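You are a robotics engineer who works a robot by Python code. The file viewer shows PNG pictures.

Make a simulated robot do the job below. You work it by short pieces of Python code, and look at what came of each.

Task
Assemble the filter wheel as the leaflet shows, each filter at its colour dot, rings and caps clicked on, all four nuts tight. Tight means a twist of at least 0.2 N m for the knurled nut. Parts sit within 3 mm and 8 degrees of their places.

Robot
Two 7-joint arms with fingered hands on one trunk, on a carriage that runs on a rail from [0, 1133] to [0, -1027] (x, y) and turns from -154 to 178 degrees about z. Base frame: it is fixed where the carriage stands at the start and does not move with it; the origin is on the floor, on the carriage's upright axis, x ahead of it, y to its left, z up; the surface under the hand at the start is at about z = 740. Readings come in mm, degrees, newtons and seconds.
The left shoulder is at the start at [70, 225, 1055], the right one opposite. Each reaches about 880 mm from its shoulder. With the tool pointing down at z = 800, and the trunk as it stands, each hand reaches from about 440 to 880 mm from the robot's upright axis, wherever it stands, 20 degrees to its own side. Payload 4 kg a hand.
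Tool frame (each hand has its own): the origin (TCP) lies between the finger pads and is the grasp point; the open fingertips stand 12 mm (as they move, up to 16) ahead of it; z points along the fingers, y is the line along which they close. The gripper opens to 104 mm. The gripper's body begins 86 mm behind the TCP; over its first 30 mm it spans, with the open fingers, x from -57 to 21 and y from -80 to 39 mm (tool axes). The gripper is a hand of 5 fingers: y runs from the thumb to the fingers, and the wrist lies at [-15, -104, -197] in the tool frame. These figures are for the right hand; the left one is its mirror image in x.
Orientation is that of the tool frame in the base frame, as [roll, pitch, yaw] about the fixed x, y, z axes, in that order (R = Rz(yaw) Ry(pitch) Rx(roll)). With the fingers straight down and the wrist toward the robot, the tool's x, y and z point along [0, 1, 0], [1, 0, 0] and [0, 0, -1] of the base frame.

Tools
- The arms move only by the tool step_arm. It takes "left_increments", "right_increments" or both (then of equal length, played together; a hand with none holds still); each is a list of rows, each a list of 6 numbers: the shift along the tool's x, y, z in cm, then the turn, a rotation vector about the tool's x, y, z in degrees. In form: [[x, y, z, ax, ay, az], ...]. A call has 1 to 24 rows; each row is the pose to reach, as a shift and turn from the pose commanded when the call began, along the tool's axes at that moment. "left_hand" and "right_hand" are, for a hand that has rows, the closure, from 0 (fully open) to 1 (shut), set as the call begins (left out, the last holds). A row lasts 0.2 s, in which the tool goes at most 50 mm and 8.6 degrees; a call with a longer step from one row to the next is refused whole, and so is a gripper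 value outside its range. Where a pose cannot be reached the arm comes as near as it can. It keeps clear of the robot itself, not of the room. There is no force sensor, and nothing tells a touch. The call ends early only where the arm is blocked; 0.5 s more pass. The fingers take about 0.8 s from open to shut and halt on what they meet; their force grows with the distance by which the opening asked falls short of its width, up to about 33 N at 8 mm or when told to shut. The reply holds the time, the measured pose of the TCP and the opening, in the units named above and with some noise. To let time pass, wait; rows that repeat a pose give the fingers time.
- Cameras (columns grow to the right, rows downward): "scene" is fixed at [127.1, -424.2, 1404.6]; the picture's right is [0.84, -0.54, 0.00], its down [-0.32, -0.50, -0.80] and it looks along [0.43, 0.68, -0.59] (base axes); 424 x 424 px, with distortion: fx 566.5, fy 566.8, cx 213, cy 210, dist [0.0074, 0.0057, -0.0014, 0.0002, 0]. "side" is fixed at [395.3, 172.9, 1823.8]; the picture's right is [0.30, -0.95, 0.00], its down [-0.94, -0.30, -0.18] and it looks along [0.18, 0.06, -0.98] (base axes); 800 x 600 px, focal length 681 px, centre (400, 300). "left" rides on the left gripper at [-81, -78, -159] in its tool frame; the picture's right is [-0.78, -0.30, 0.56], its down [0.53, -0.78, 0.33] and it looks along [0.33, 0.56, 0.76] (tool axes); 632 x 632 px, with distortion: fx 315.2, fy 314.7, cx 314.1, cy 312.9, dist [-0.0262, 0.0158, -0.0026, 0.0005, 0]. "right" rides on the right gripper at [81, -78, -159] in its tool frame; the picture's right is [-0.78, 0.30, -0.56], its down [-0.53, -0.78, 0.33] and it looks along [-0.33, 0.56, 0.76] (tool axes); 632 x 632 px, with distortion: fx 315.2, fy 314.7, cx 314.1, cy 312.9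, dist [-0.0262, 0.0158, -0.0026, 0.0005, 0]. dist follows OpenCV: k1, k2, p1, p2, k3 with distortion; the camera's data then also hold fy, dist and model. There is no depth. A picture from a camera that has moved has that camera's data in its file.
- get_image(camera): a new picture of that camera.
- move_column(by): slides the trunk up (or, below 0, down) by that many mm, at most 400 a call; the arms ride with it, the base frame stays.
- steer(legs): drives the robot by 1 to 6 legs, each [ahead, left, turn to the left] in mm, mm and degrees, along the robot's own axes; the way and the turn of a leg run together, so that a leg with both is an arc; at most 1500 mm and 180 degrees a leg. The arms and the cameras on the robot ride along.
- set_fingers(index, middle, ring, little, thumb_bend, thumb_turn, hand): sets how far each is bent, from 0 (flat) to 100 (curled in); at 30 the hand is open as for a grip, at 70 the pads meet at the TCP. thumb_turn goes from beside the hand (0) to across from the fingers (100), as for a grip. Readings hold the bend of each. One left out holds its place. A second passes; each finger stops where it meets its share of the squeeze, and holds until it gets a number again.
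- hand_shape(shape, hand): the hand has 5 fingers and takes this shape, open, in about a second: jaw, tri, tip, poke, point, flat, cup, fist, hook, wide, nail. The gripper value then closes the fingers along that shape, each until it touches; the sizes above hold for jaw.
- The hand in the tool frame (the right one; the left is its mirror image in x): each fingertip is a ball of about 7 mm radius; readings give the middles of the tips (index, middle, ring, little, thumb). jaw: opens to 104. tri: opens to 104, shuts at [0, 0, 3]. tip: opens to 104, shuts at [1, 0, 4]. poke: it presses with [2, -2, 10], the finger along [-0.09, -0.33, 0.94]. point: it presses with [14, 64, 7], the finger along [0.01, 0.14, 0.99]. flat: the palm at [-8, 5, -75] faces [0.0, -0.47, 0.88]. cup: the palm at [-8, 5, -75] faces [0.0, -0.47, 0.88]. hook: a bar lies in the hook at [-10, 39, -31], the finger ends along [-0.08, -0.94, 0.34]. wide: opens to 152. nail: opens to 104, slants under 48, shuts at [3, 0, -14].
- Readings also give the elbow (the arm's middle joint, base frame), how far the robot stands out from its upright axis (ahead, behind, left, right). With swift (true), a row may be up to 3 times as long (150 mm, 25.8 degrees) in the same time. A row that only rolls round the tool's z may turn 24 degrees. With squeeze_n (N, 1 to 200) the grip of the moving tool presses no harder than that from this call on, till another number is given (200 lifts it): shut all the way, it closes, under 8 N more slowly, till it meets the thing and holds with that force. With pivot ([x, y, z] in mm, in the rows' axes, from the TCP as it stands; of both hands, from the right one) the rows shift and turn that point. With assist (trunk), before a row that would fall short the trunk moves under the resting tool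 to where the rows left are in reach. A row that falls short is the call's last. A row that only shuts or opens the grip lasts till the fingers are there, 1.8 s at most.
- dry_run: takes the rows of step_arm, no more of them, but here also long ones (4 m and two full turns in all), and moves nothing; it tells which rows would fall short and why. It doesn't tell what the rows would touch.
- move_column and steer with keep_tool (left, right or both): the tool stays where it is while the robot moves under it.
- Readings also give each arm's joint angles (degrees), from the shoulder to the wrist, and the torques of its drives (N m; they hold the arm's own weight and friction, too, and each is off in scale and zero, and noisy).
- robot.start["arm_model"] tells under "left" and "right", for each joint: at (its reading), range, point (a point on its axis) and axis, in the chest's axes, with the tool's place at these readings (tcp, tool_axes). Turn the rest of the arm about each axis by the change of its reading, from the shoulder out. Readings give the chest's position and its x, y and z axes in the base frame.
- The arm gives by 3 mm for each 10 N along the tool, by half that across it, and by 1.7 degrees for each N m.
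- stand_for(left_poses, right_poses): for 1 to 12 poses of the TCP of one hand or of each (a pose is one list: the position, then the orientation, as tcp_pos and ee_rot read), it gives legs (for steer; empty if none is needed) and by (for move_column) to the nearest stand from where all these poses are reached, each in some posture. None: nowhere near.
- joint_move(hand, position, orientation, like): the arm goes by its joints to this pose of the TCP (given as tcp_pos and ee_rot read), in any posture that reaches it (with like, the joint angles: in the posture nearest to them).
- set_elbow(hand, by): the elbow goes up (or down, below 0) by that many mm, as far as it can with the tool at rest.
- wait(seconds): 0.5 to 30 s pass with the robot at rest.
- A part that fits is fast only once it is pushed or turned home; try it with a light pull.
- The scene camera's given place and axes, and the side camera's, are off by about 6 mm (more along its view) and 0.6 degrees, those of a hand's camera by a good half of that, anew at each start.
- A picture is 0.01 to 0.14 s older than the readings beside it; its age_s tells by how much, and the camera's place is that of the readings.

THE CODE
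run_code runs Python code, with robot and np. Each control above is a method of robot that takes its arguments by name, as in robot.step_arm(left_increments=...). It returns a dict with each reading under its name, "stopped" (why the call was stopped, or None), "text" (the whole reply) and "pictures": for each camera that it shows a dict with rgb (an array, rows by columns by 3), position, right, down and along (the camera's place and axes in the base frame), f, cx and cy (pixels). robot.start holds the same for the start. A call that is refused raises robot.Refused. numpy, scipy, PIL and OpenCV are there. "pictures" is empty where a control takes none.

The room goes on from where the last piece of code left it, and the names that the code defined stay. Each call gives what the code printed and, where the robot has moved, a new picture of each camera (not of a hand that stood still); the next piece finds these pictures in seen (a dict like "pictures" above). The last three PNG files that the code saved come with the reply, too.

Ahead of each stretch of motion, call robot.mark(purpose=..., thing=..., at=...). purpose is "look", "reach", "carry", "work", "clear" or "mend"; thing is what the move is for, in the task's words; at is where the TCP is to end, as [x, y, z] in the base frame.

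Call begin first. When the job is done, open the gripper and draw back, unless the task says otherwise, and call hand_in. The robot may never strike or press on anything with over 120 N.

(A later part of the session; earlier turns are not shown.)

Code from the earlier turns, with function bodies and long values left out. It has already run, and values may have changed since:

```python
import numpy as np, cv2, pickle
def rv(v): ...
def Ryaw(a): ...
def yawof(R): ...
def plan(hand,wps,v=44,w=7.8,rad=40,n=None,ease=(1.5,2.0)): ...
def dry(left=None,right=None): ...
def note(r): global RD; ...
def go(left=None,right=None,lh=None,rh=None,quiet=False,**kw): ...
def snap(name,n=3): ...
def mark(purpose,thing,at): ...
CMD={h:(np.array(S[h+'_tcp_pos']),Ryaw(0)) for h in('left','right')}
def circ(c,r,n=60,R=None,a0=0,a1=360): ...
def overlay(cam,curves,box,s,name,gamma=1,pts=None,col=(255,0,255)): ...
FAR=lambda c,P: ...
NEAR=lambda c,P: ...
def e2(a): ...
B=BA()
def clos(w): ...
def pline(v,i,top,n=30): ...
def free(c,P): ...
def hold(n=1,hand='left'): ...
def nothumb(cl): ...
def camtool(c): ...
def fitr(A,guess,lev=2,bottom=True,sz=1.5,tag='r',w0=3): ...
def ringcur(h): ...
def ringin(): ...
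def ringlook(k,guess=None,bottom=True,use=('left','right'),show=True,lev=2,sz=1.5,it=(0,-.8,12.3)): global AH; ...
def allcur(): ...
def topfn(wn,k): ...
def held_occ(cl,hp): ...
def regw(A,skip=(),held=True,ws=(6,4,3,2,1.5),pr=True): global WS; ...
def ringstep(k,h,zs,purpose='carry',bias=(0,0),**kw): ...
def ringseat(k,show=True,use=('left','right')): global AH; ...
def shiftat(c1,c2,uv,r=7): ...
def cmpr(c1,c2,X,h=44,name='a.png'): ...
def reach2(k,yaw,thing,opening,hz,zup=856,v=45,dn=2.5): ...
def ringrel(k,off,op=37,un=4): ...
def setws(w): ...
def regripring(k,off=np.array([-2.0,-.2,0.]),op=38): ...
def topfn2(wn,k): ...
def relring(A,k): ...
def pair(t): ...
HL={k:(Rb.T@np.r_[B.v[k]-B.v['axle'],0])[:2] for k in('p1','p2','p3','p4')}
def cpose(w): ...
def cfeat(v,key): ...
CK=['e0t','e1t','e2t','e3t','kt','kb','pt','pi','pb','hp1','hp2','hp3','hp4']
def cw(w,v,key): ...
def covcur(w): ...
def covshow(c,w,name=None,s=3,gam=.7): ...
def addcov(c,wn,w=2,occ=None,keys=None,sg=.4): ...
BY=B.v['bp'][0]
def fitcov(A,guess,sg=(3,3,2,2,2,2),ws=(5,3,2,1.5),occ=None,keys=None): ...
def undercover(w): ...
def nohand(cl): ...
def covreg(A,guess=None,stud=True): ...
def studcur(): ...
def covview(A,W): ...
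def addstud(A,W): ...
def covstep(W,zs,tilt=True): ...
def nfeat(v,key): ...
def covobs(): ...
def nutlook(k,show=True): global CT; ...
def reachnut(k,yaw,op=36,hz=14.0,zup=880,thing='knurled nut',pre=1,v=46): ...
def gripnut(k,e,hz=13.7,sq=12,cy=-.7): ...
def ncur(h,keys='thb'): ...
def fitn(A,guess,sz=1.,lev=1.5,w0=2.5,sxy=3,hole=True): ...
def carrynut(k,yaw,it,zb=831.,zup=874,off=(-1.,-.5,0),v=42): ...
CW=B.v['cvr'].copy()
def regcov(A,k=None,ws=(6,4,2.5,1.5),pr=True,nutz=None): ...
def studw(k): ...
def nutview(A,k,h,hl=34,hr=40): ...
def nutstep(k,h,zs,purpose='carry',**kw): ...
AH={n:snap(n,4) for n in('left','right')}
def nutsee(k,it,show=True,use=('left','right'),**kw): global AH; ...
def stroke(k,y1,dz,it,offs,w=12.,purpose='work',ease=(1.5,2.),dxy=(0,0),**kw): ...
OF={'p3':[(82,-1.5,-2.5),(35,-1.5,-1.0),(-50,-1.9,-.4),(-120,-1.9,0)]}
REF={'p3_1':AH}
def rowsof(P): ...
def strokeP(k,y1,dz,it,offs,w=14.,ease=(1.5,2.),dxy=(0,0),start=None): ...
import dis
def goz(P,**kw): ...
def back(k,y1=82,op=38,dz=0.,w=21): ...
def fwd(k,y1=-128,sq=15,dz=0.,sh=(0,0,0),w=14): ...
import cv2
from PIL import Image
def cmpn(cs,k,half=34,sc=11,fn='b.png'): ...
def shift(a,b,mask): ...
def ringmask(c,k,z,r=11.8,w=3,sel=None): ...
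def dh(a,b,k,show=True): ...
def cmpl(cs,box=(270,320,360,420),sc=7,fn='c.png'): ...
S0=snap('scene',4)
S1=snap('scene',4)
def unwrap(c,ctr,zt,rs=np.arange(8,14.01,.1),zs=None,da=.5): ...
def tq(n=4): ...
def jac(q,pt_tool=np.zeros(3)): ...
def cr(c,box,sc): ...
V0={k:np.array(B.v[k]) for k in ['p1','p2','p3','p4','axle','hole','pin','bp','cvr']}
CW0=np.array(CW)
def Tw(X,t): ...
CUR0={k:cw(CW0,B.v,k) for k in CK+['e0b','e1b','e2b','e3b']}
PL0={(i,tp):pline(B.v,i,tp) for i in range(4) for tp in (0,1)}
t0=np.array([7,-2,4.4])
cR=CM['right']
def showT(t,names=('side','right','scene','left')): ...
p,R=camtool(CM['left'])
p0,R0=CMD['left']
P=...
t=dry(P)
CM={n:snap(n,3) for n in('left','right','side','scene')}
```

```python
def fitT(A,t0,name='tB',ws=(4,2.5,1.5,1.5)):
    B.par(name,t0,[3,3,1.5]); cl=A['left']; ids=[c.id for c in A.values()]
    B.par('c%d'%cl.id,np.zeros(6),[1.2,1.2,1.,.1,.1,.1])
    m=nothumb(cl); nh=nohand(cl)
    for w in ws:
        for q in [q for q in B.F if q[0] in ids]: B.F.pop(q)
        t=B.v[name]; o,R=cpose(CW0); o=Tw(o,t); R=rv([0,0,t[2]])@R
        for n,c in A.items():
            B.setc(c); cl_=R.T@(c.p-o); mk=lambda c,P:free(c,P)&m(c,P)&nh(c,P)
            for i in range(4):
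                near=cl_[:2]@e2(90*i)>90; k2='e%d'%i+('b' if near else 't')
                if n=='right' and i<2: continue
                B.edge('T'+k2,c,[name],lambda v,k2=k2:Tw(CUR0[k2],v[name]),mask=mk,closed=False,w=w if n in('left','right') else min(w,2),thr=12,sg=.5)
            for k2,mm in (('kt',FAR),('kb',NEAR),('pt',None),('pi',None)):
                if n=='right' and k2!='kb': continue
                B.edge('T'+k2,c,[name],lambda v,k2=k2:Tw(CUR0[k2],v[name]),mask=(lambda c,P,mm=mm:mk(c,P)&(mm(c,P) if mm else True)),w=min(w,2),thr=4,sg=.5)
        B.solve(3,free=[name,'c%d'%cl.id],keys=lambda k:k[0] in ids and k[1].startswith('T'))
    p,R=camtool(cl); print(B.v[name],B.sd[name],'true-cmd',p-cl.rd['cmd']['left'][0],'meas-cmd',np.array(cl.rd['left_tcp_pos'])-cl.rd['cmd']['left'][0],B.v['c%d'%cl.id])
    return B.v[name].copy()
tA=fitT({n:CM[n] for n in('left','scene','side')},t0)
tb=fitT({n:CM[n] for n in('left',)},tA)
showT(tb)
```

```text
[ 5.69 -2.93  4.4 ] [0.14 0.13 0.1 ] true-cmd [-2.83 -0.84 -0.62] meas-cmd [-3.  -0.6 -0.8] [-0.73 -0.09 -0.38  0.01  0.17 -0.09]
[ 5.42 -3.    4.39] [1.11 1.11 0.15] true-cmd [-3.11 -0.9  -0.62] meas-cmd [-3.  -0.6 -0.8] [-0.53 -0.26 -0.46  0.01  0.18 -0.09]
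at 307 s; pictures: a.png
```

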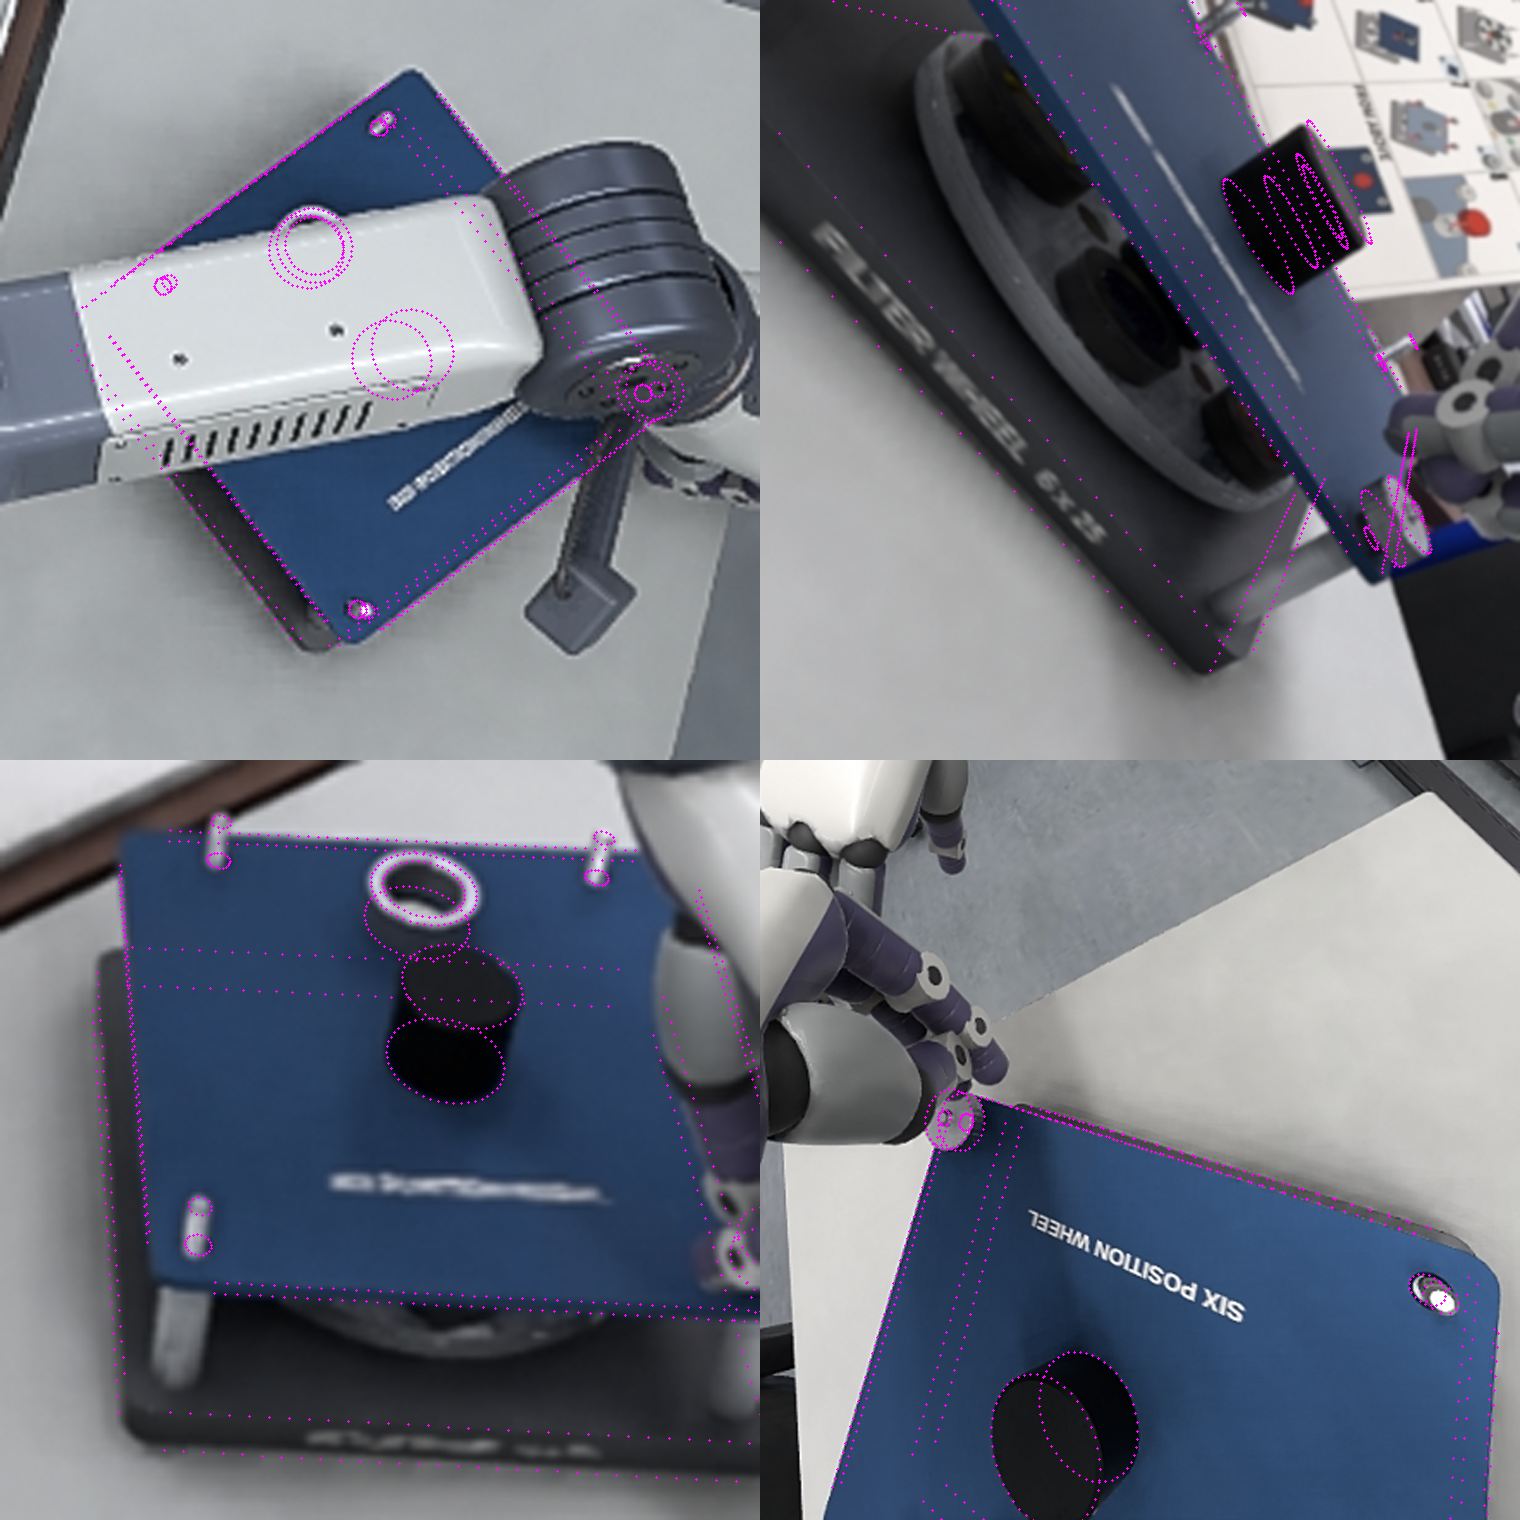

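```python
def applyT(t):
    global CW,BY
    for k in ['p1','p2','p3','p4','axle','hole','pin']: B.v[k]=Tw(V0[k],t)
    B.v['bp']=V0['bp']+np.r_[t[2],0,0,0,0]; BY=B.v['bp'][0]
    w=CW0.copy(); w[:2]=Tw(CW0[:2],t); w[3]+=t[2]; CW=w; B.v['cvr']=w.copy()
    for k in ['p1','p2','p3','p4','axle','bp','cvr']:
        if k in B.pr:
            q=B.pr[k]; B.pr[k]=type(q)([B.v[k].copy(),*q[1:]])
print(B.pr['p3'])
applyT(tA); TB=tA.copy(); print({k:B.v[k] for k in HL},CW)
def phase(c,k,h=None,show=False):
    if h is None: h,sd=fitn({'left':c},np.r_[B.v[k],811.2,0,0],sz=.15)
    u=unwrap(c,h[:2],h[2]+13.9); a=np.arange(0,360,.5)
    az=np.degrees(np.arctan2(*(c.p[:2]-h[:2])[::-1])); d=(a-az+180)%360-180
    s=u[30:46].mean(0); from scipy.ndimage import gaussian_filter1d as g1
    s=s-g1(s,14,mode='wrap'); Pp=np.c_[h[0]+11.8*np.cos(np.radians(a)),h[1]+11.8*np.sin(np.radians(a)),np.full(720,h[2]+13.9)]
    w=(np.abs(d)<60)*nothumb(c)(c,Pp)*free(c,Pp); w=g1(w.astype(float),6,mode='wrap')
    z=(s*w*np.exp(1j*np.radians(a*30))).sum()/w.sum(); ph=(np.degrees(np.angle(z))/30)%12
    return ph,abs(z),u
p,R=regcov({'left':CM['left']})
ph,am_,u=phase(CM['left'],'p3'); print('now',ph,am_,'rel. base',(ph-4.4)%12)
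ims=[u]
for key in ['p3_6e','p3_6','p3_7a','p3_7b']:
    c=REF[key]['left']; h=B.v['hn%d_'%c.id]; B.setc(c); ph,am_,u=phase(c,'p3',h); print(key,ph,am_); ims+=[np.full((3,720),255),u]
Image.fromarray(cv2.resize(np.clip(np.vstack(ims),0,255).astype(np.uint8),None,fx=2,fy=2,interpolation=cv2.INTER_CUBIC)).save('a.png')
```

```text
(array([ 600., -170.]), array([30., 30.]))
{'p1': array([608.53,  29.15]), 'p2': array([701.72, -39.58]), 'p3': array([ 626.09, -172.53]), 'p4': array([503.85, -82.5 ])} [611.05 -66.64 806.    53.52  -0.01   0.07]
true-cmd [-1.5   1.35 -0.97] sd [0.33 0.31 0.23] res [0.17]
now 6.913686021271334 9.101596344102969 rel. base 2.513686021271334
p3_6e 7.8013158012157655 4.763187709399629
p3_6 6.727405976188394 4.625392363806639
p3_7a 8.129479723739944 16.48707839856252
p3_7b 6.231858933018153 9.746433851486273
at 307 s; pictures: a.png
```

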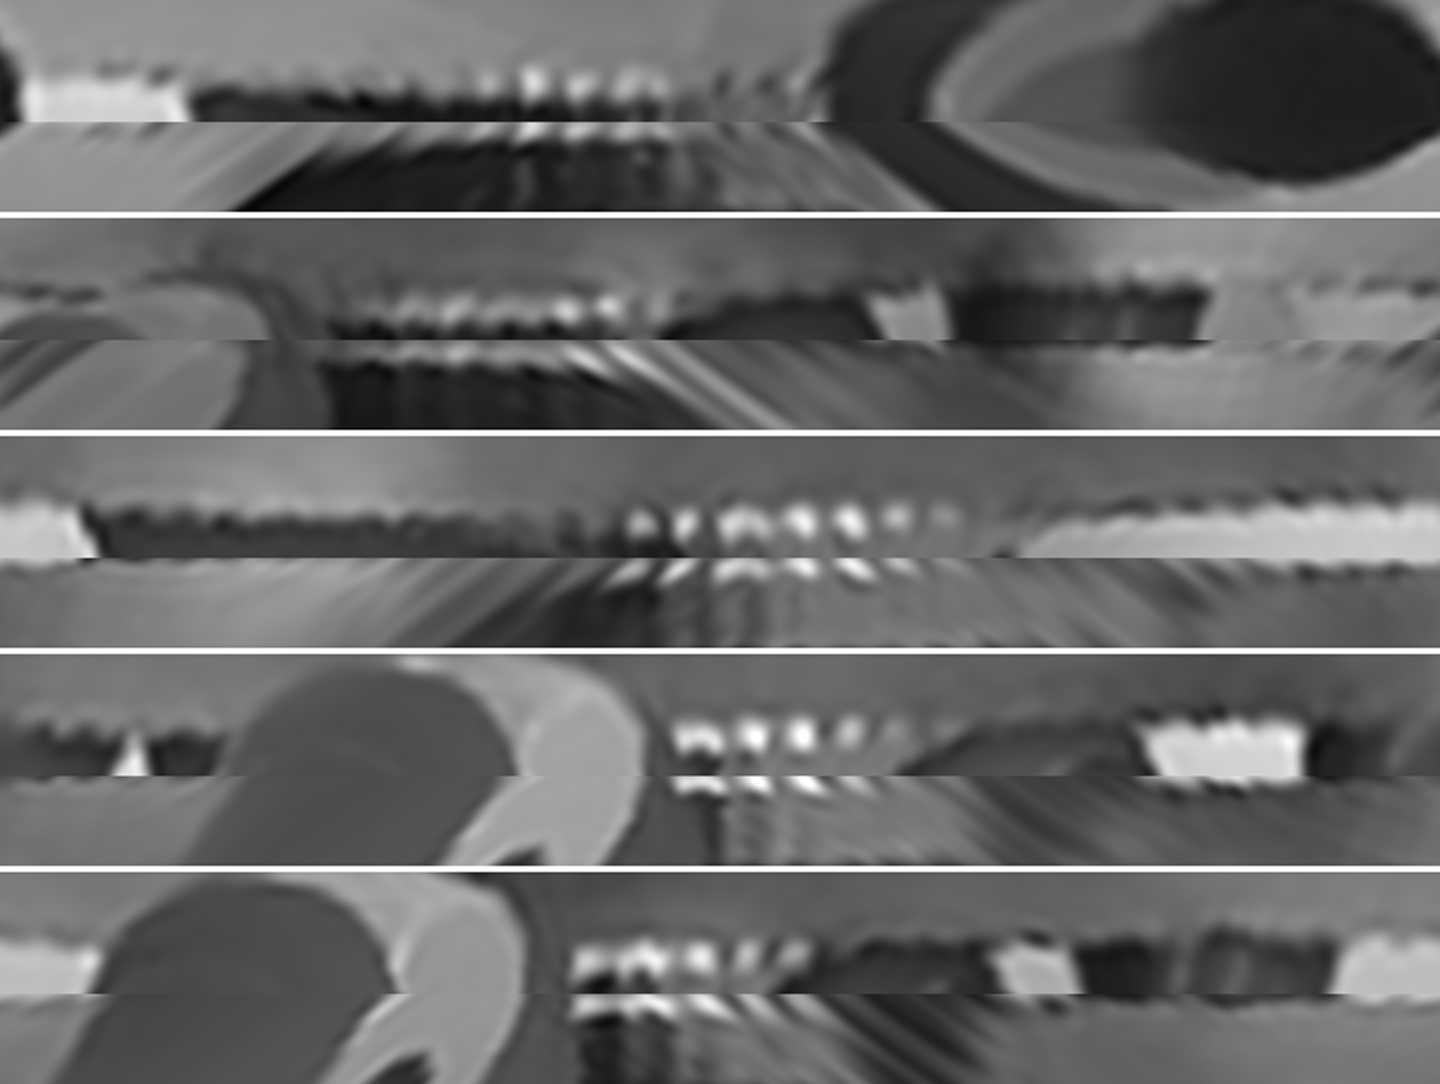

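```python
c=CM['left']; print(B.v['hn%d_'%c.id],B.v['p3'],B.v['c%d'%c.id]); B.setc(c)
overlay(c,[cw(CW,B.v,k) for k in CK]+[pline(B.v,i,1) for i in range(4)]+ncur(B.v['hn%d_'%c.id],'thb')+studw('p4'),(250,350,632,632),4,'a.png',.8)
for q,f in B.F.items():
    if q[0]==c.id: r=f[1](B.v); print(q,len(r),np.round(np.median(r),2))
```

```text
[ 627.27 -170.33  811.21   -0.02    0.27] [ 626.09 -172.53] [-0.3   2.39 -0.75 -0.   -0.04  0.02]
(283, 'cvre1t') 13 -0.11
(283, 'cvre2t') 40 0.0
(283, 'cvre3t') 31 -0.01
(283, 'cvrkt') 6 -0.49
(283, 'stp41') 7 -0.3
(283, 'hn283_b') 13 -0.24
(283, 'hn283_n') 9 0.38
(283, 'hn283_t') 7 -0.82
(283, 'hn283_h') 14 -0.32
at 307 s; pictures: a.png
```

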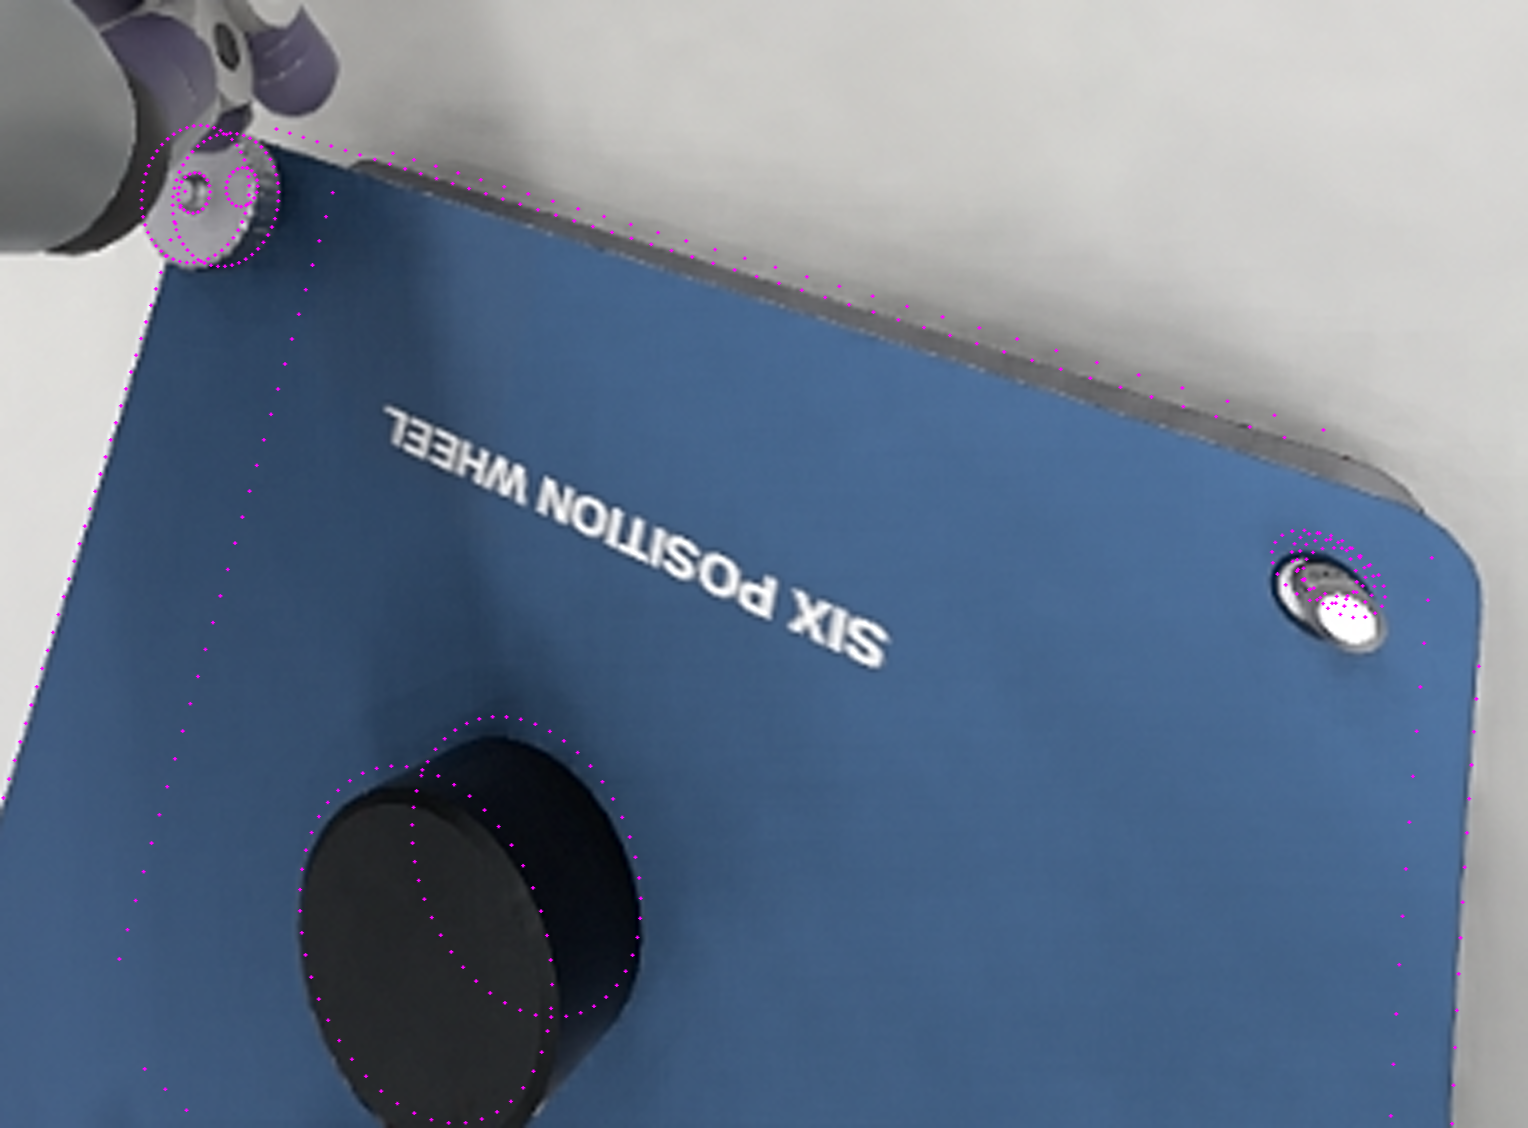

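```python
p,R=regcov({'left':c},ws=(2.5,2,1.5,1.5)); B.setc(c)
ph,am_,u=phase(c,'p3'); print('now',ph,am_,'rel. base',(ph-4.4)%12); h=B.v['hn%d_'%c.id]; print(h,B.v['p3'],R.T@(h[:3]-p))
overlay(c,[cw(CW,B.v,k) for k in CK]+[pline(B.v,i,1) for i in range(4)]+ncur(h,'thb')+studw('p4'),(250,350,632,632),4,'a.png',.8)
```

```text
true-cmd [-2.78 -0.88 -0.54] sd [0.24 0.34 0.22] res [0.3]
now 7.570256661188784 7.6641345947436195 rel. base 3.170256661188784
[ 626.34 -172.53  811.22   -0.75   -1.36] [ 626.09 -172.53] [28.15 -3.83 34.19]
at 307 s; pictures: a.png
```

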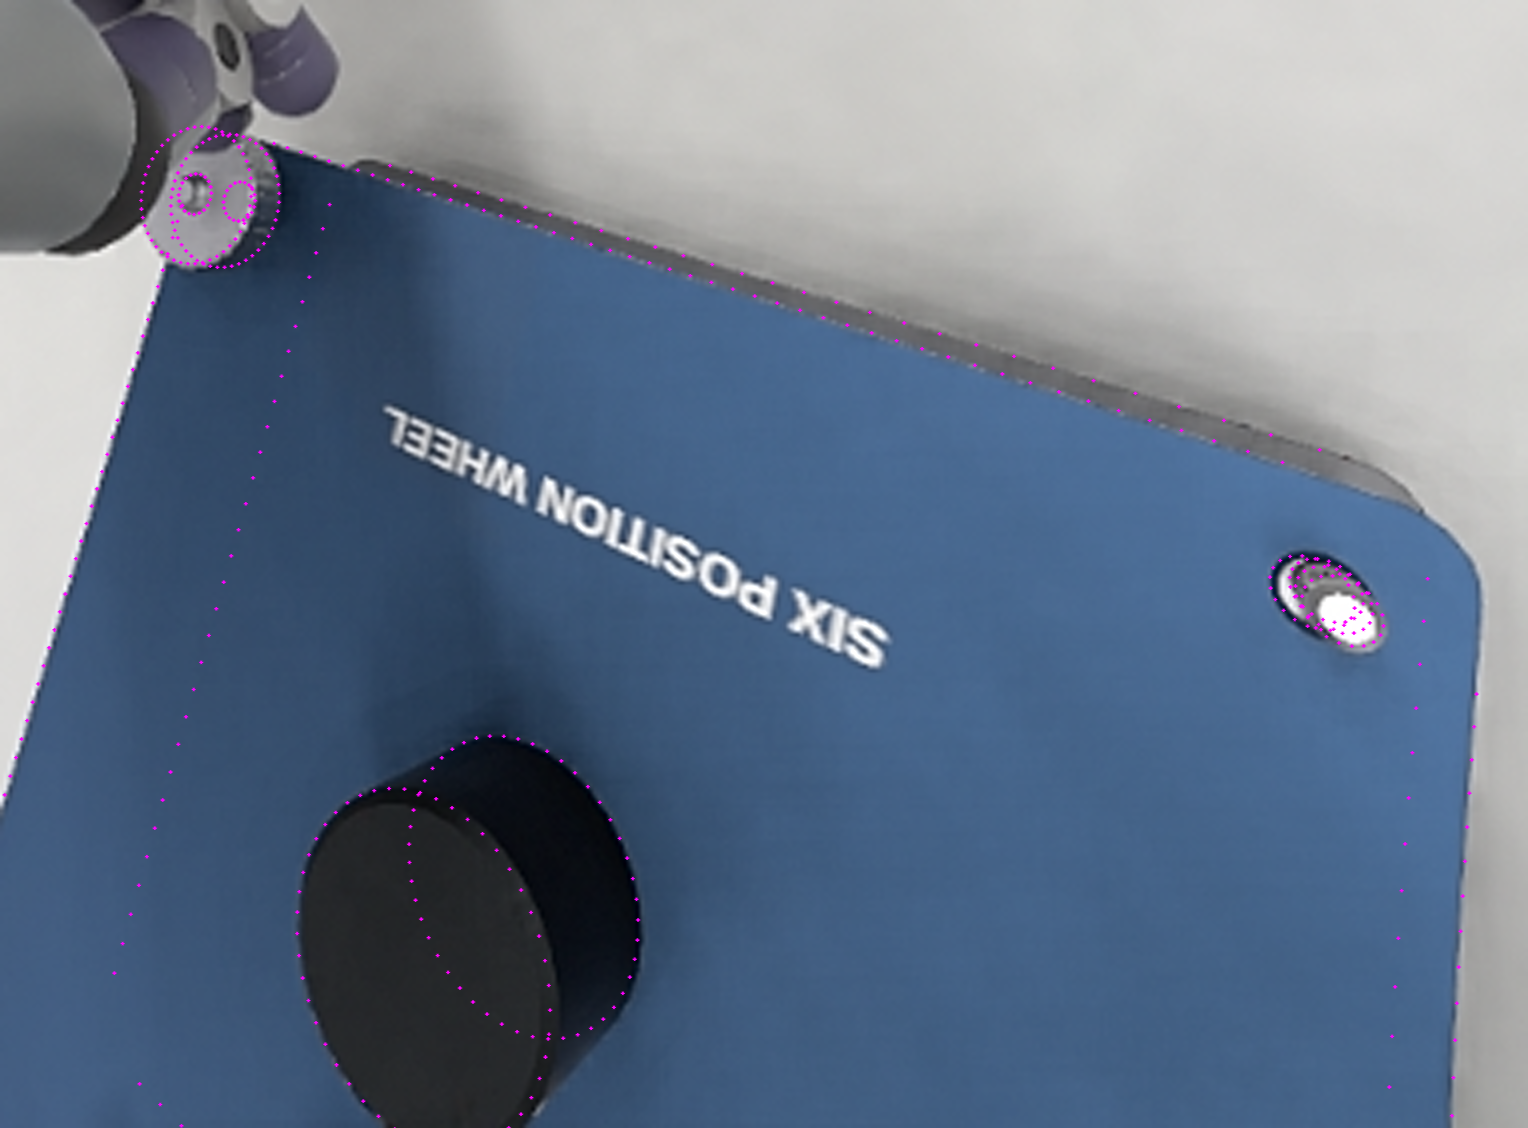

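```python
p0,R0=CMD['left']; y1=-20; R1=Ryaw(y1); tg=np.r_[B.v['p3']-(R1@[0,-1.2,0])[:2]-[-1.4,-1.2],824.3]
pl_=hold(1)+plan('left',[(np.r_[tg[:2],846],Ryaw(-30)),(tg,R1)],v=12,w=8.3,rad=[7],ease=(1.5,2.5))
for q,R_ in pl_: print(q.round(1),round(yawof(R_)))
t=dry(pl_); assert 'short' not in t,t
mark('mend','knurled nut',tg); go(pl_,lh=clos(40))
_rc=regcov
def regcov(A,k=None,ws=(3,2.2,1.5,1.5),**kw): return _rc(A,k,ws=ws,**kw)
h=nutsee('p3',np.array([0,-1.3,12.8]),sz=.4); REF['p3_8']=AH; print(phase(AH['left'],'p3')[:2],RD['left_joint torques'],RD['left_fingertips'])
```

```text
[ 601.5 -178.   846. ] -85
[ 602.7 -177.7  846. ] -82
[ 606.4 -176.9  846. ] -75
[ 610.1 -176.   846. ] -67
[ 613.8 -175.2  846. ] -60
[ 617.5 -174.3  846. ] -52
[ 621.2 -173.4  846. ] -45
[ 624.8 -172.6  845.5] -37
[ 627.9 -171.9  842.8] -30
[ 628.6 -171.7  833. ] -24
[ 628.6 -171.7  826.5] -21
[ 628.6 -171.7  824.3] -20
left t 310.9 cmd [ 628.62 -171.74  824.3 ] yaw -20.0 meas-cmd [-2.02 -0.86 -0.4 ] rot [ 0.12 -0.26 -0.  ] w 39.9 stopped None
true-cmd [-1.66 -1.91 -0.29] sd [0.21 0.31 0.22] res [0.55, 0.41]
nut off [ 0.19 -0.79] bottom 811.21 [-1.24  0.41] [0.23 0.22 0.19 0.88 0.82] in tool [ 0.06 -0.79 12.8 ] tool z 824.01
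(np.float64(5.571608822229722), np.float64(4.737012819281053)) [19.81, 0.14, 7.14, -0.5, -0.72, 0.33, 0.05] [[-8.3, 26.5, 3.7], [8.5, 27.8, 3.6], [25.6, -7.6, -56.8], [36.6, -7.7, -62.7], [1.0, -28.8, 3.1]]
at 311 s; pictures: scene, left, side, a.png
```

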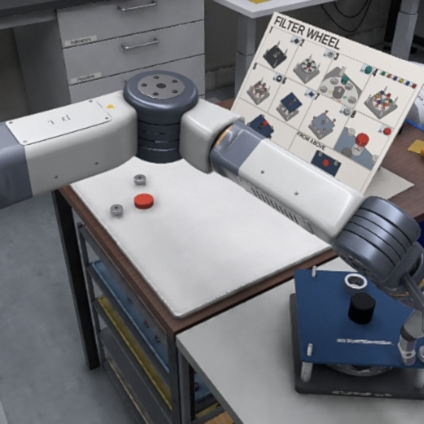

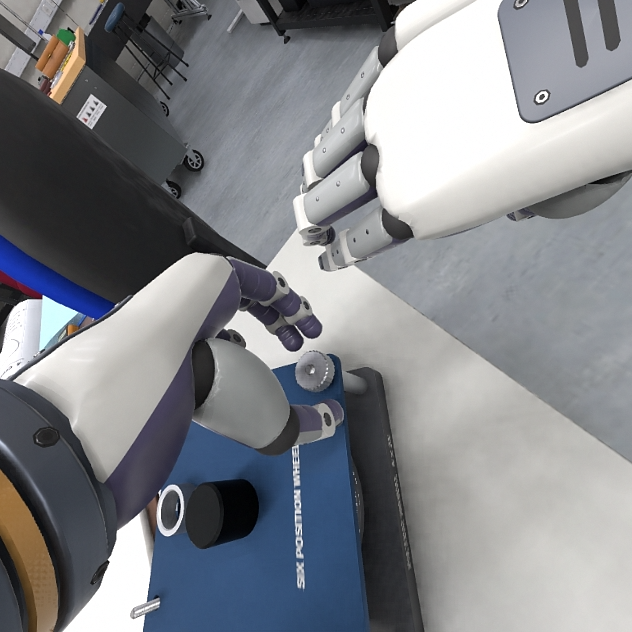

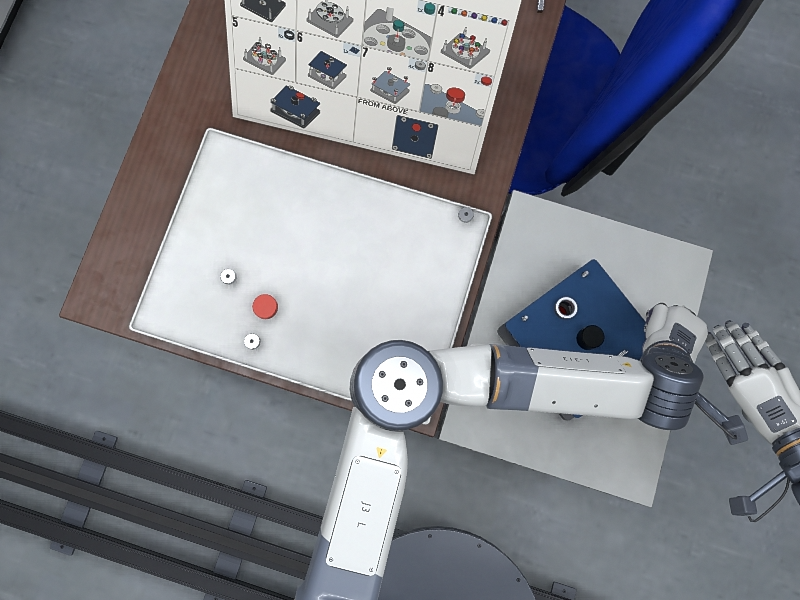

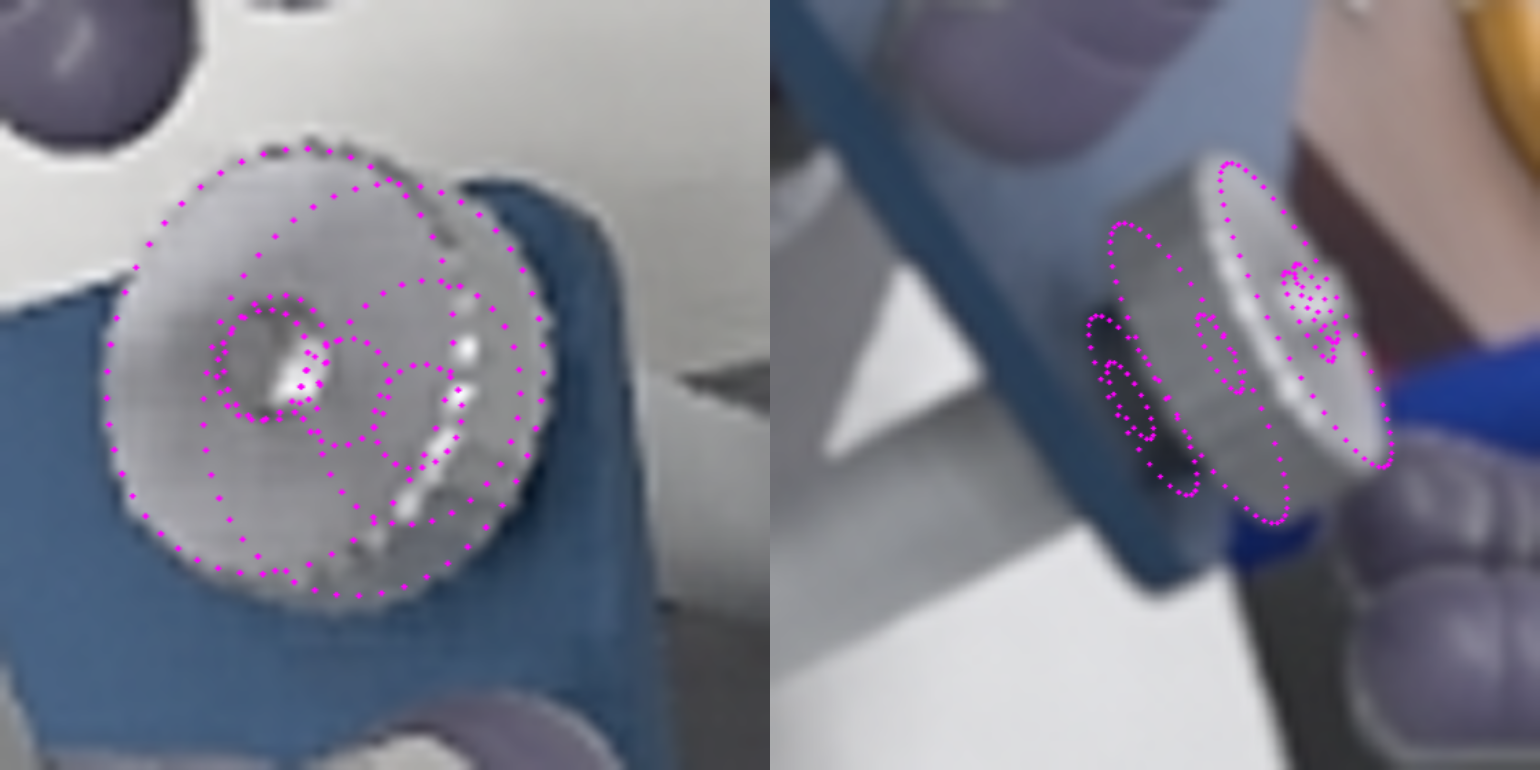

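```python
OF['p3']=[(82,-1.3,-1.0),(-20,-1.85,-1.1),(-90,-1.6,-.7),(-135,-1.,-.6)]
LOG=[]
def wrench(dq,q,pt=(0,-1.2,3)):
    J,_,_=jac(q,np.array(pt,float)); sg=np.array([1.,.5,.5,.35,.12,.12,.04]); A=J/sg[:,None]; Pr=np.diag(1/np.array([10,10,10,.06,.06,2])**2)
    C=np.linalg.inv(A.T@A+Pr); return C@A.T@(np.array(dq)/sg),np.sqrt(np.diag(C))
def tighten(k,dy=-66,sq=28,bias=-2.5,w=13,sh=(0,0,0),op=40):
    p0,R0=CMD['left']; p1=p0+R0@np.array(sh,float); y1=yawof(R0)+dy
    P=strokeP(k,y1,0,np.array([bias,-1.0,13]),OF[k],w=w,start=(p1,R0),ease=(1.5,1.2)); mark('work','knurled nut',P[-1][0])
    r1=goz([(p1,R0)]*2+P,lh=1,squeeze_n=sq)
    mark('clear','knurled nut',P[-1][0]); r2=goz(hold(2),lh=clos(op))
    dq=np.array(r1['left_joint torques'])-r2['left_joint torques']; W,sd=wrench(dq,r1['left_joint angles'])
    print('tips',r1['left_fingertips'][:2],r1['left_fingertips'][4],'\ndq',dq,'\nwrench',W,sd,'\nshift',R0.T@(np.array(r1['left_tcp_pos'])-r2['left_tcp_pos']),'yaw lag',r1['left_ee_rot'][2]-r2['left_ee_rot'][2]); LOG.append((k,r1,r2))
S0=snap('scene',3)
tighten('p3',sh=(0,.2,.3))
h=nutsee('p3',np.array([0,-1.3,12.8]),sz=.4); REF['p3_9']=AH; print(phase(AH['left'],'p3')[:2])
S1=snap('scene',3); msc=np.zeros((424,424),bool); msc[335:395,285:330]=1; print('scene shift',shift(S0,S1,msc))
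```

```text
Traceback (most recent call last):
  File "code218", line 13, in <module>
    S0=snap('scene',3)
IndexError: list index out of range
at 311 s; pictures: none, as the robot has not moved
```

```python
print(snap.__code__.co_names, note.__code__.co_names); dis.dis(note)
print(AH['left'].rd.keys())
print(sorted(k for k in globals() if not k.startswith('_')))
```

```text
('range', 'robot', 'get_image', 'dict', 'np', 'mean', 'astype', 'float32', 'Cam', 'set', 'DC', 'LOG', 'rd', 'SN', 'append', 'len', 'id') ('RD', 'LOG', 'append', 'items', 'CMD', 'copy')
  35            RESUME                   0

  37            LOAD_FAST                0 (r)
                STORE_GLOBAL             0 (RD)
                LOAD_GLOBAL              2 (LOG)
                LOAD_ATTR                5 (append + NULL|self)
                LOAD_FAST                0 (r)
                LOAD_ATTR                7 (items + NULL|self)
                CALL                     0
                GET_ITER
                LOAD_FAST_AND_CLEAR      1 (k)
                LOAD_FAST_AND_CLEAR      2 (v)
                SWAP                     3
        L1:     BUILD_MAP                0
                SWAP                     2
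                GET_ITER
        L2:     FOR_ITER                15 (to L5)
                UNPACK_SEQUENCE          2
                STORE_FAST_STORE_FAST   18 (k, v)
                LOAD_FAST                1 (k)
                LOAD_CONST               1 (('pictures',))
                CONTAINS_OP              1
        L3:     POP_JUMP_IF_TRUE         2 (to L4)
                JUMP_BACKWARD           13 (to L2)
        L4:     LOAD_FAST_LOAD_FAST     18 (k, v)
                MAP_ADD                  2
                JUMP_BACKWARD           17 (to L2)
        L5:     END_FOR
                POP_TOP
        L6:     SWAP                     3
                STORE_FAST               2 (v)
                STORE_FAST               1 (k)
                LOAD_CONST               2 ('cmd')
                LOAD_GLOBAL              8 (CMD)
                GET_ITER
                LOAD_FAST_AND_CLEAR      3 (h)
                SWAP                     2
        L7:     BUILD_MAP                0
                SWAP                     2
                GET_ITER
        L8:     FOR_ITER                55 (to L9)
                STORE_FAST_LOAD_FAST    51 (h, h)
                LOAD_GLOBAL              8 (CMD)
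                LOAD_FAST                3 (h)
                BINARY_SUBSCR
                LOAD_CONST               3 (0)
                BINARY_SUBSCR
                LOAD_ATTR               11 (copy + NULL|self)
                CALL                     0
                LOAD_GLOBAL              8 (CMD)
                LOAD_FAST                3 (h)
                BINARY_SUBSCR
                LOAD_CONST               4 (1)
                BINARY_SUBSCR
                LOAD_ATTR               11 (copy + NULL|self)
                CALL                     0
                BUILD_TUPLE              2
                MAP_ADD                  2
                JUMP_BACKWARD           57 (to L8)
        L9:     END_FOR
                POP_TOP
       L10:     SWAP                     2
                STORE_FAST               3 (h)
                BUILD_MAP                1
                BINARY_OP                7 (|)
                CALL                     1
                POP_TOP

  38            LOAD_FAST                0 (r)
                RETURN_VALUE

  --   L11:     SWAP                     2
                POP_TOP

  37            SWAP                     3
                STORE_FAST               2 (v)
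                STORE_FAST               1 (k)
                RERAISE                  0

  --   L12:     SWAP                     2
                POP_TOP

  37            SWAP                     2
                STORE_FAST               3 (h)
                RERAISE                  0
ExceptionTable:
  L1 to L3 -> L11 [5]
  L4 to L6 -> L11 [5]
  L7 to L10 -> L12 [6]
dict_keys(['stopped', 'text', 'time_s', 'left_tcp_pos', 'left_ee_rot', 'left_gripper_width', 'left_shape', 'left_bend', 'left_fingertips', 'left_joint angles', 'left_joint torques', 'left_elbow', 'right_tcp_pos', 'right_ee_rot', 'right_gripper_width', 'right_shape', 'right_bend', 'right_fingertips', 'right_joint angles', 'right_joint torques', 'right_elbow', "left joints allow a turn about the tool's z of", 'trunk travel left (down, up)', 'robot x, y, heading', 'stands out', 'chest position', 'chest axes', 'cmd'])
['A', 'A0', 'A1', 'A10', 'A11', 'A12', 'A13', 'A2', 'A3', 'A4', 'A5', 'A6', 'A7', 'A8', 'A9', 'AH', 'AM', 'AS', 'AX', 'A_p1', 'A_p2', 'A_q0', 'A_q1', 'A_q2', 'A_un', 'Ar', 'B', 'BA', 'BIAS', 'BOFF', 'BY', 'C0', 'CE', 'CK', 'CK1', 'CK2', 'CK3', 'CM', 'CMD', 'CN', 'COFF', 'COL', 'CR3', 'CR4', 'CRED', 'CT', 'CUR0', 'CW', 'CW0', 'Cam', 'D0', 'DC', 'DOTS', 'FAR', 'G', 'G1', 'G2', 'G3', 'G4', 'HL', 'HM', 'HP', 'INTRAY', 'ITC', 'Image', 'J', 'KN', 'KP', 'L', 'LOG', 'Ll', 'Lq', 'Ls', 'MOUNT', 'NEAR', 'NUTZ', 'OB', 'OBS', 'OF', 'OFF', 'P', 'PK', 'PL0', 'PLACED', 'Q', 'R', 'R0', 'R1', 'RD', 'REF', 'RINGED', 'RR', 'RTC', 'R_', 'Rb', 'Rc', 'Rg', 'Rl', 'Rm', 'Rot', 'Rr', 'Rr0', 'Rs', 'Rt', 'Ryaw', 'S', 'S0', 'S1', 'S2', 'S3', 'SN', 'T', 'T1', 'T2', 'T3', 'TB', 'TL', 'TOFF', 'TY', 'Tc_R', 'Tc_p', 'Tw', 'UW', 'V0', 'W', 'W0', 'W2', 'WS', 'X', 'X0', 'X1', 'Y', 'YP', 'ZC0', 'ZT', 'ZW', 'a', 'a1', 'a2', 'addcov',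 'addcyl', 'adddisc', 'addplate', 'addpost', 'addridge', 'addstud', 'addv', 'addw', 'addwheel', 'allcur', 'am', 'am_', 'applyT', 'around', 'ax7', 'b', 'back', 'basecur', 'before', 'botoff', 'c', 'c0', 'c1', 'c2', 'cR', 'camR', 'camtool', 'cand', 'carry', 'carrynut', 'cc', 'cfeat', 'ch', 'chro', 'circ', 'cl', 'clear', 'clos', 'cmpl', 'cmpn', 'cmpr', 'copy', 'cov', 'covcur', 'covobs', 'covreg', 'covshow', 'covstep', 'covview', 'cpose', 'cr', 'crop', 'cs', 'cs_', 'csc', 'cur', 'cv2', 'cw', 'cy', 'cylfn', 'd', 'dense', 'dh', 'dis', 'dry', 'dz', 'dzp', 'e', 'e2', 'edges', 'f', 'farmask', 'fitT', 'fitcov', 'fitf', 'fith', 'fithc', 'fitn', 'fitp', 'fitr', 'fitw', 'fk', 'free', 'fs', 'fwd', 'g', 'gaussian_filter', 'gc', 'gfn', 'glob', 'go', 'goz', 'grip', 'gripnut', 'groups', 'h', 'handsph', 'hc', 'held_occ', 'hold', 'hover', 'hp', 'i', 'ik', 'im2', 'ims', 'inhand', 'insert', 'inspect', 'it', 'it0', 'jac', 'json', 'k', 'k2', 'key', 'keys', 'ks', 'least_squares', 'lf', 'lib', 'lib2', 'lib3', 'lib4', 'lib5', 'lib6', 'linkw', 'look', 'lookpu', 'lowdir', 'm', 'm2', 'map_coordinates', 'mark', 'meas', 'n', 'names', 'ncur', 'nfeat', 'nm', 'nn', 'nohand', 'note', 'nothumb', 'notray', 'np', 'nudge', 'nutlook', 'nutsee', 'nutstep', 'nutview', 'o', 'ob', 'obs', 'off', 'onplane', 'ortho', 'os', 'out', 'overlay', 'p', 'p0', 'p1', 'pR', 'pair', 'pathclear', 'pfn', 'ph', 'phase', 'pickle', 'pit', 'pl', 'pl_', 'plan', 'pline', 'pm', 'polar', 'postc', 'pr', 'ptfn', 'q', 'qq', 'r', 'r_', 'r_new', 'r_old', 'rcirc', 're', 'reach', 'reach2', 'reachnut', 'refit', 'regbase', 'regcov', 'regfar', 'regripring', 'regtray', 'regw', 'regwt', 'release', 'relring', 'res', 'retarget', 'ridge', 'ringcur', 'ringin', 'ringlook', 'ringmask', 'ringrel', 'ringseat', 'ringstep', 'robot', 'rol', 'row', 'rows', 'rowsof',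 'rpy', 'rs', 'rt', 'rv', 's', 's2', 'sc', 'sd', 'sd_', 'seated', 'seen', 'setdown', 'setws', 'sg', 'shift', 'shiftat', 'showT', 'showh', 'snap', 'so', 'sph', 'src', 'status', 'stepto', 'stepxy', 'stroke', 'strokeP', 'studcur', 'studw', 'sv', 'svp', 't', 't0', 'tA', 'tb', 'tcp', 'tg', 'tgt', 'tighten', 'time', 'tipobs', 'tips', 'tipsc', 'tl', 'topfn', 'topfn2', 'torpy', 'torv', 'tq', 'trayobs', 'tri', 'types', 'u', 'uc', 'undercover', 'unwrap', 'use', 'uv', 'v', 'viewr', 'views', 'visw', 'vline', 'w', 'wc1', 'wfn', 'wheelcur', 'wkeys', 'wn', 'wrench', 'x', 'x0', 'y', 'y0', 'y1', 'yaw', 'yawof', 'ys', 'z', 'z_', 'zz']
at 311 s; pictures: none, as the robot has not moved
```

```python
note(RD); TLOG=[]
def tighten(k,dy=-66,sq=28,bias=-2.5,w=13,sh=(0,0,0),op=40):
    p0,R0=CMD['left']; p1=p0+R0@np.array(sh,float); y1=yawof(R0)+dy
    P=strokeP(k,y1,0,np.array([bias,-1.0,13]),OF[k],w=w,start=(p1,R0),ease=(1.5,1.2)); mark('work','knurled nut',P[-1][0])
    r1=goz([(p1,R0)]*2+P,lh=1,squeeze_n=sq)
    mark('clear','knurled nut',P[-1][0]); r2=goz([CMD['left']]*2,lh=clos(op))
    TLOG.append((k,r1,r2))
    dq=np.array(r1['left_joint torques'])-r2['left_joint torques']; W,sd=wrench(dq,r1['left_joint angles'])
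    print('tips',r1['left_fingertips'][:2],r1['left_fingertips'][4],'\ndq',dq,'\nwrench',W,sd,'\nshift',P[-1][1].T@(np.array(r1['left_tcp_pos'])-r2['left_tcp_pos']),'yaw lag',r1['left_ee_rot'][2]-r2['left_ee_rot'][2])
S0=snap('scene',3)
tighten('p3',sh=(0,.2,.3))
h=nutsee('p3',np.array([0,-1.3,12.8]),sz=.4); REF['p3_9']=AH; print(phase(AH['left'],'p3')[:2])
S1=snap('scene',3); msc=np.zeros((424,424),bool); msc[335:395,285:330]=1; print('scene shift',shift(S0,S1,msc))
```

```text
left t 314.0 cmd [ 630.27 -172.63  824.  ] yaw -86.0 meas-cmd [ 1.53  0.53 -2.7 ] rot [-0.41  0.07  0.3 ] w 9.8 stopped None
left t 315.6 cmd [ 630.27 -172.63  824.  ] yaw -86.0 meas-cmd [-1.07 -1.07 -1.3 ] rot [-0.01  0.2  -0.1 ] w 42.5 stopped None
tips [[-9.4, 13.0, 4.2], [9.1, 3.1, -0.5]] [7.3, -5.9, -1.3] 
dq [-0.78 -2.71  0.27  2.58  1.02 -0.78  0.21] 
wrench [-6.24  0.19 -1.01  0.02  0.01  0.05] [0.51 0.71 1.08 0.06 0.06 0.06] 
shift [ 2.71 -1.41  1.4 ] yaw lag 0.3999999999999999
true-cmd [-1.36 -0.57 -0.71] sd [0.17 0.28 0.18] res [0.2, 0.4]
nut off [ 0.41 -0.56] bottom 810.92 [-2.17  0.88] [0.21 0.22 0.16 0.86 0.82] in tool [-2.36 -0.3  12.37] tool z 823.29
(np.float64(3.6549633127862875), np.float64(5.325761411163286))
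scene shift (array([0.01, 0.12]), np.float64(5.164504339223695))
at 316 s; pictures: scene, left, side, a.png
```

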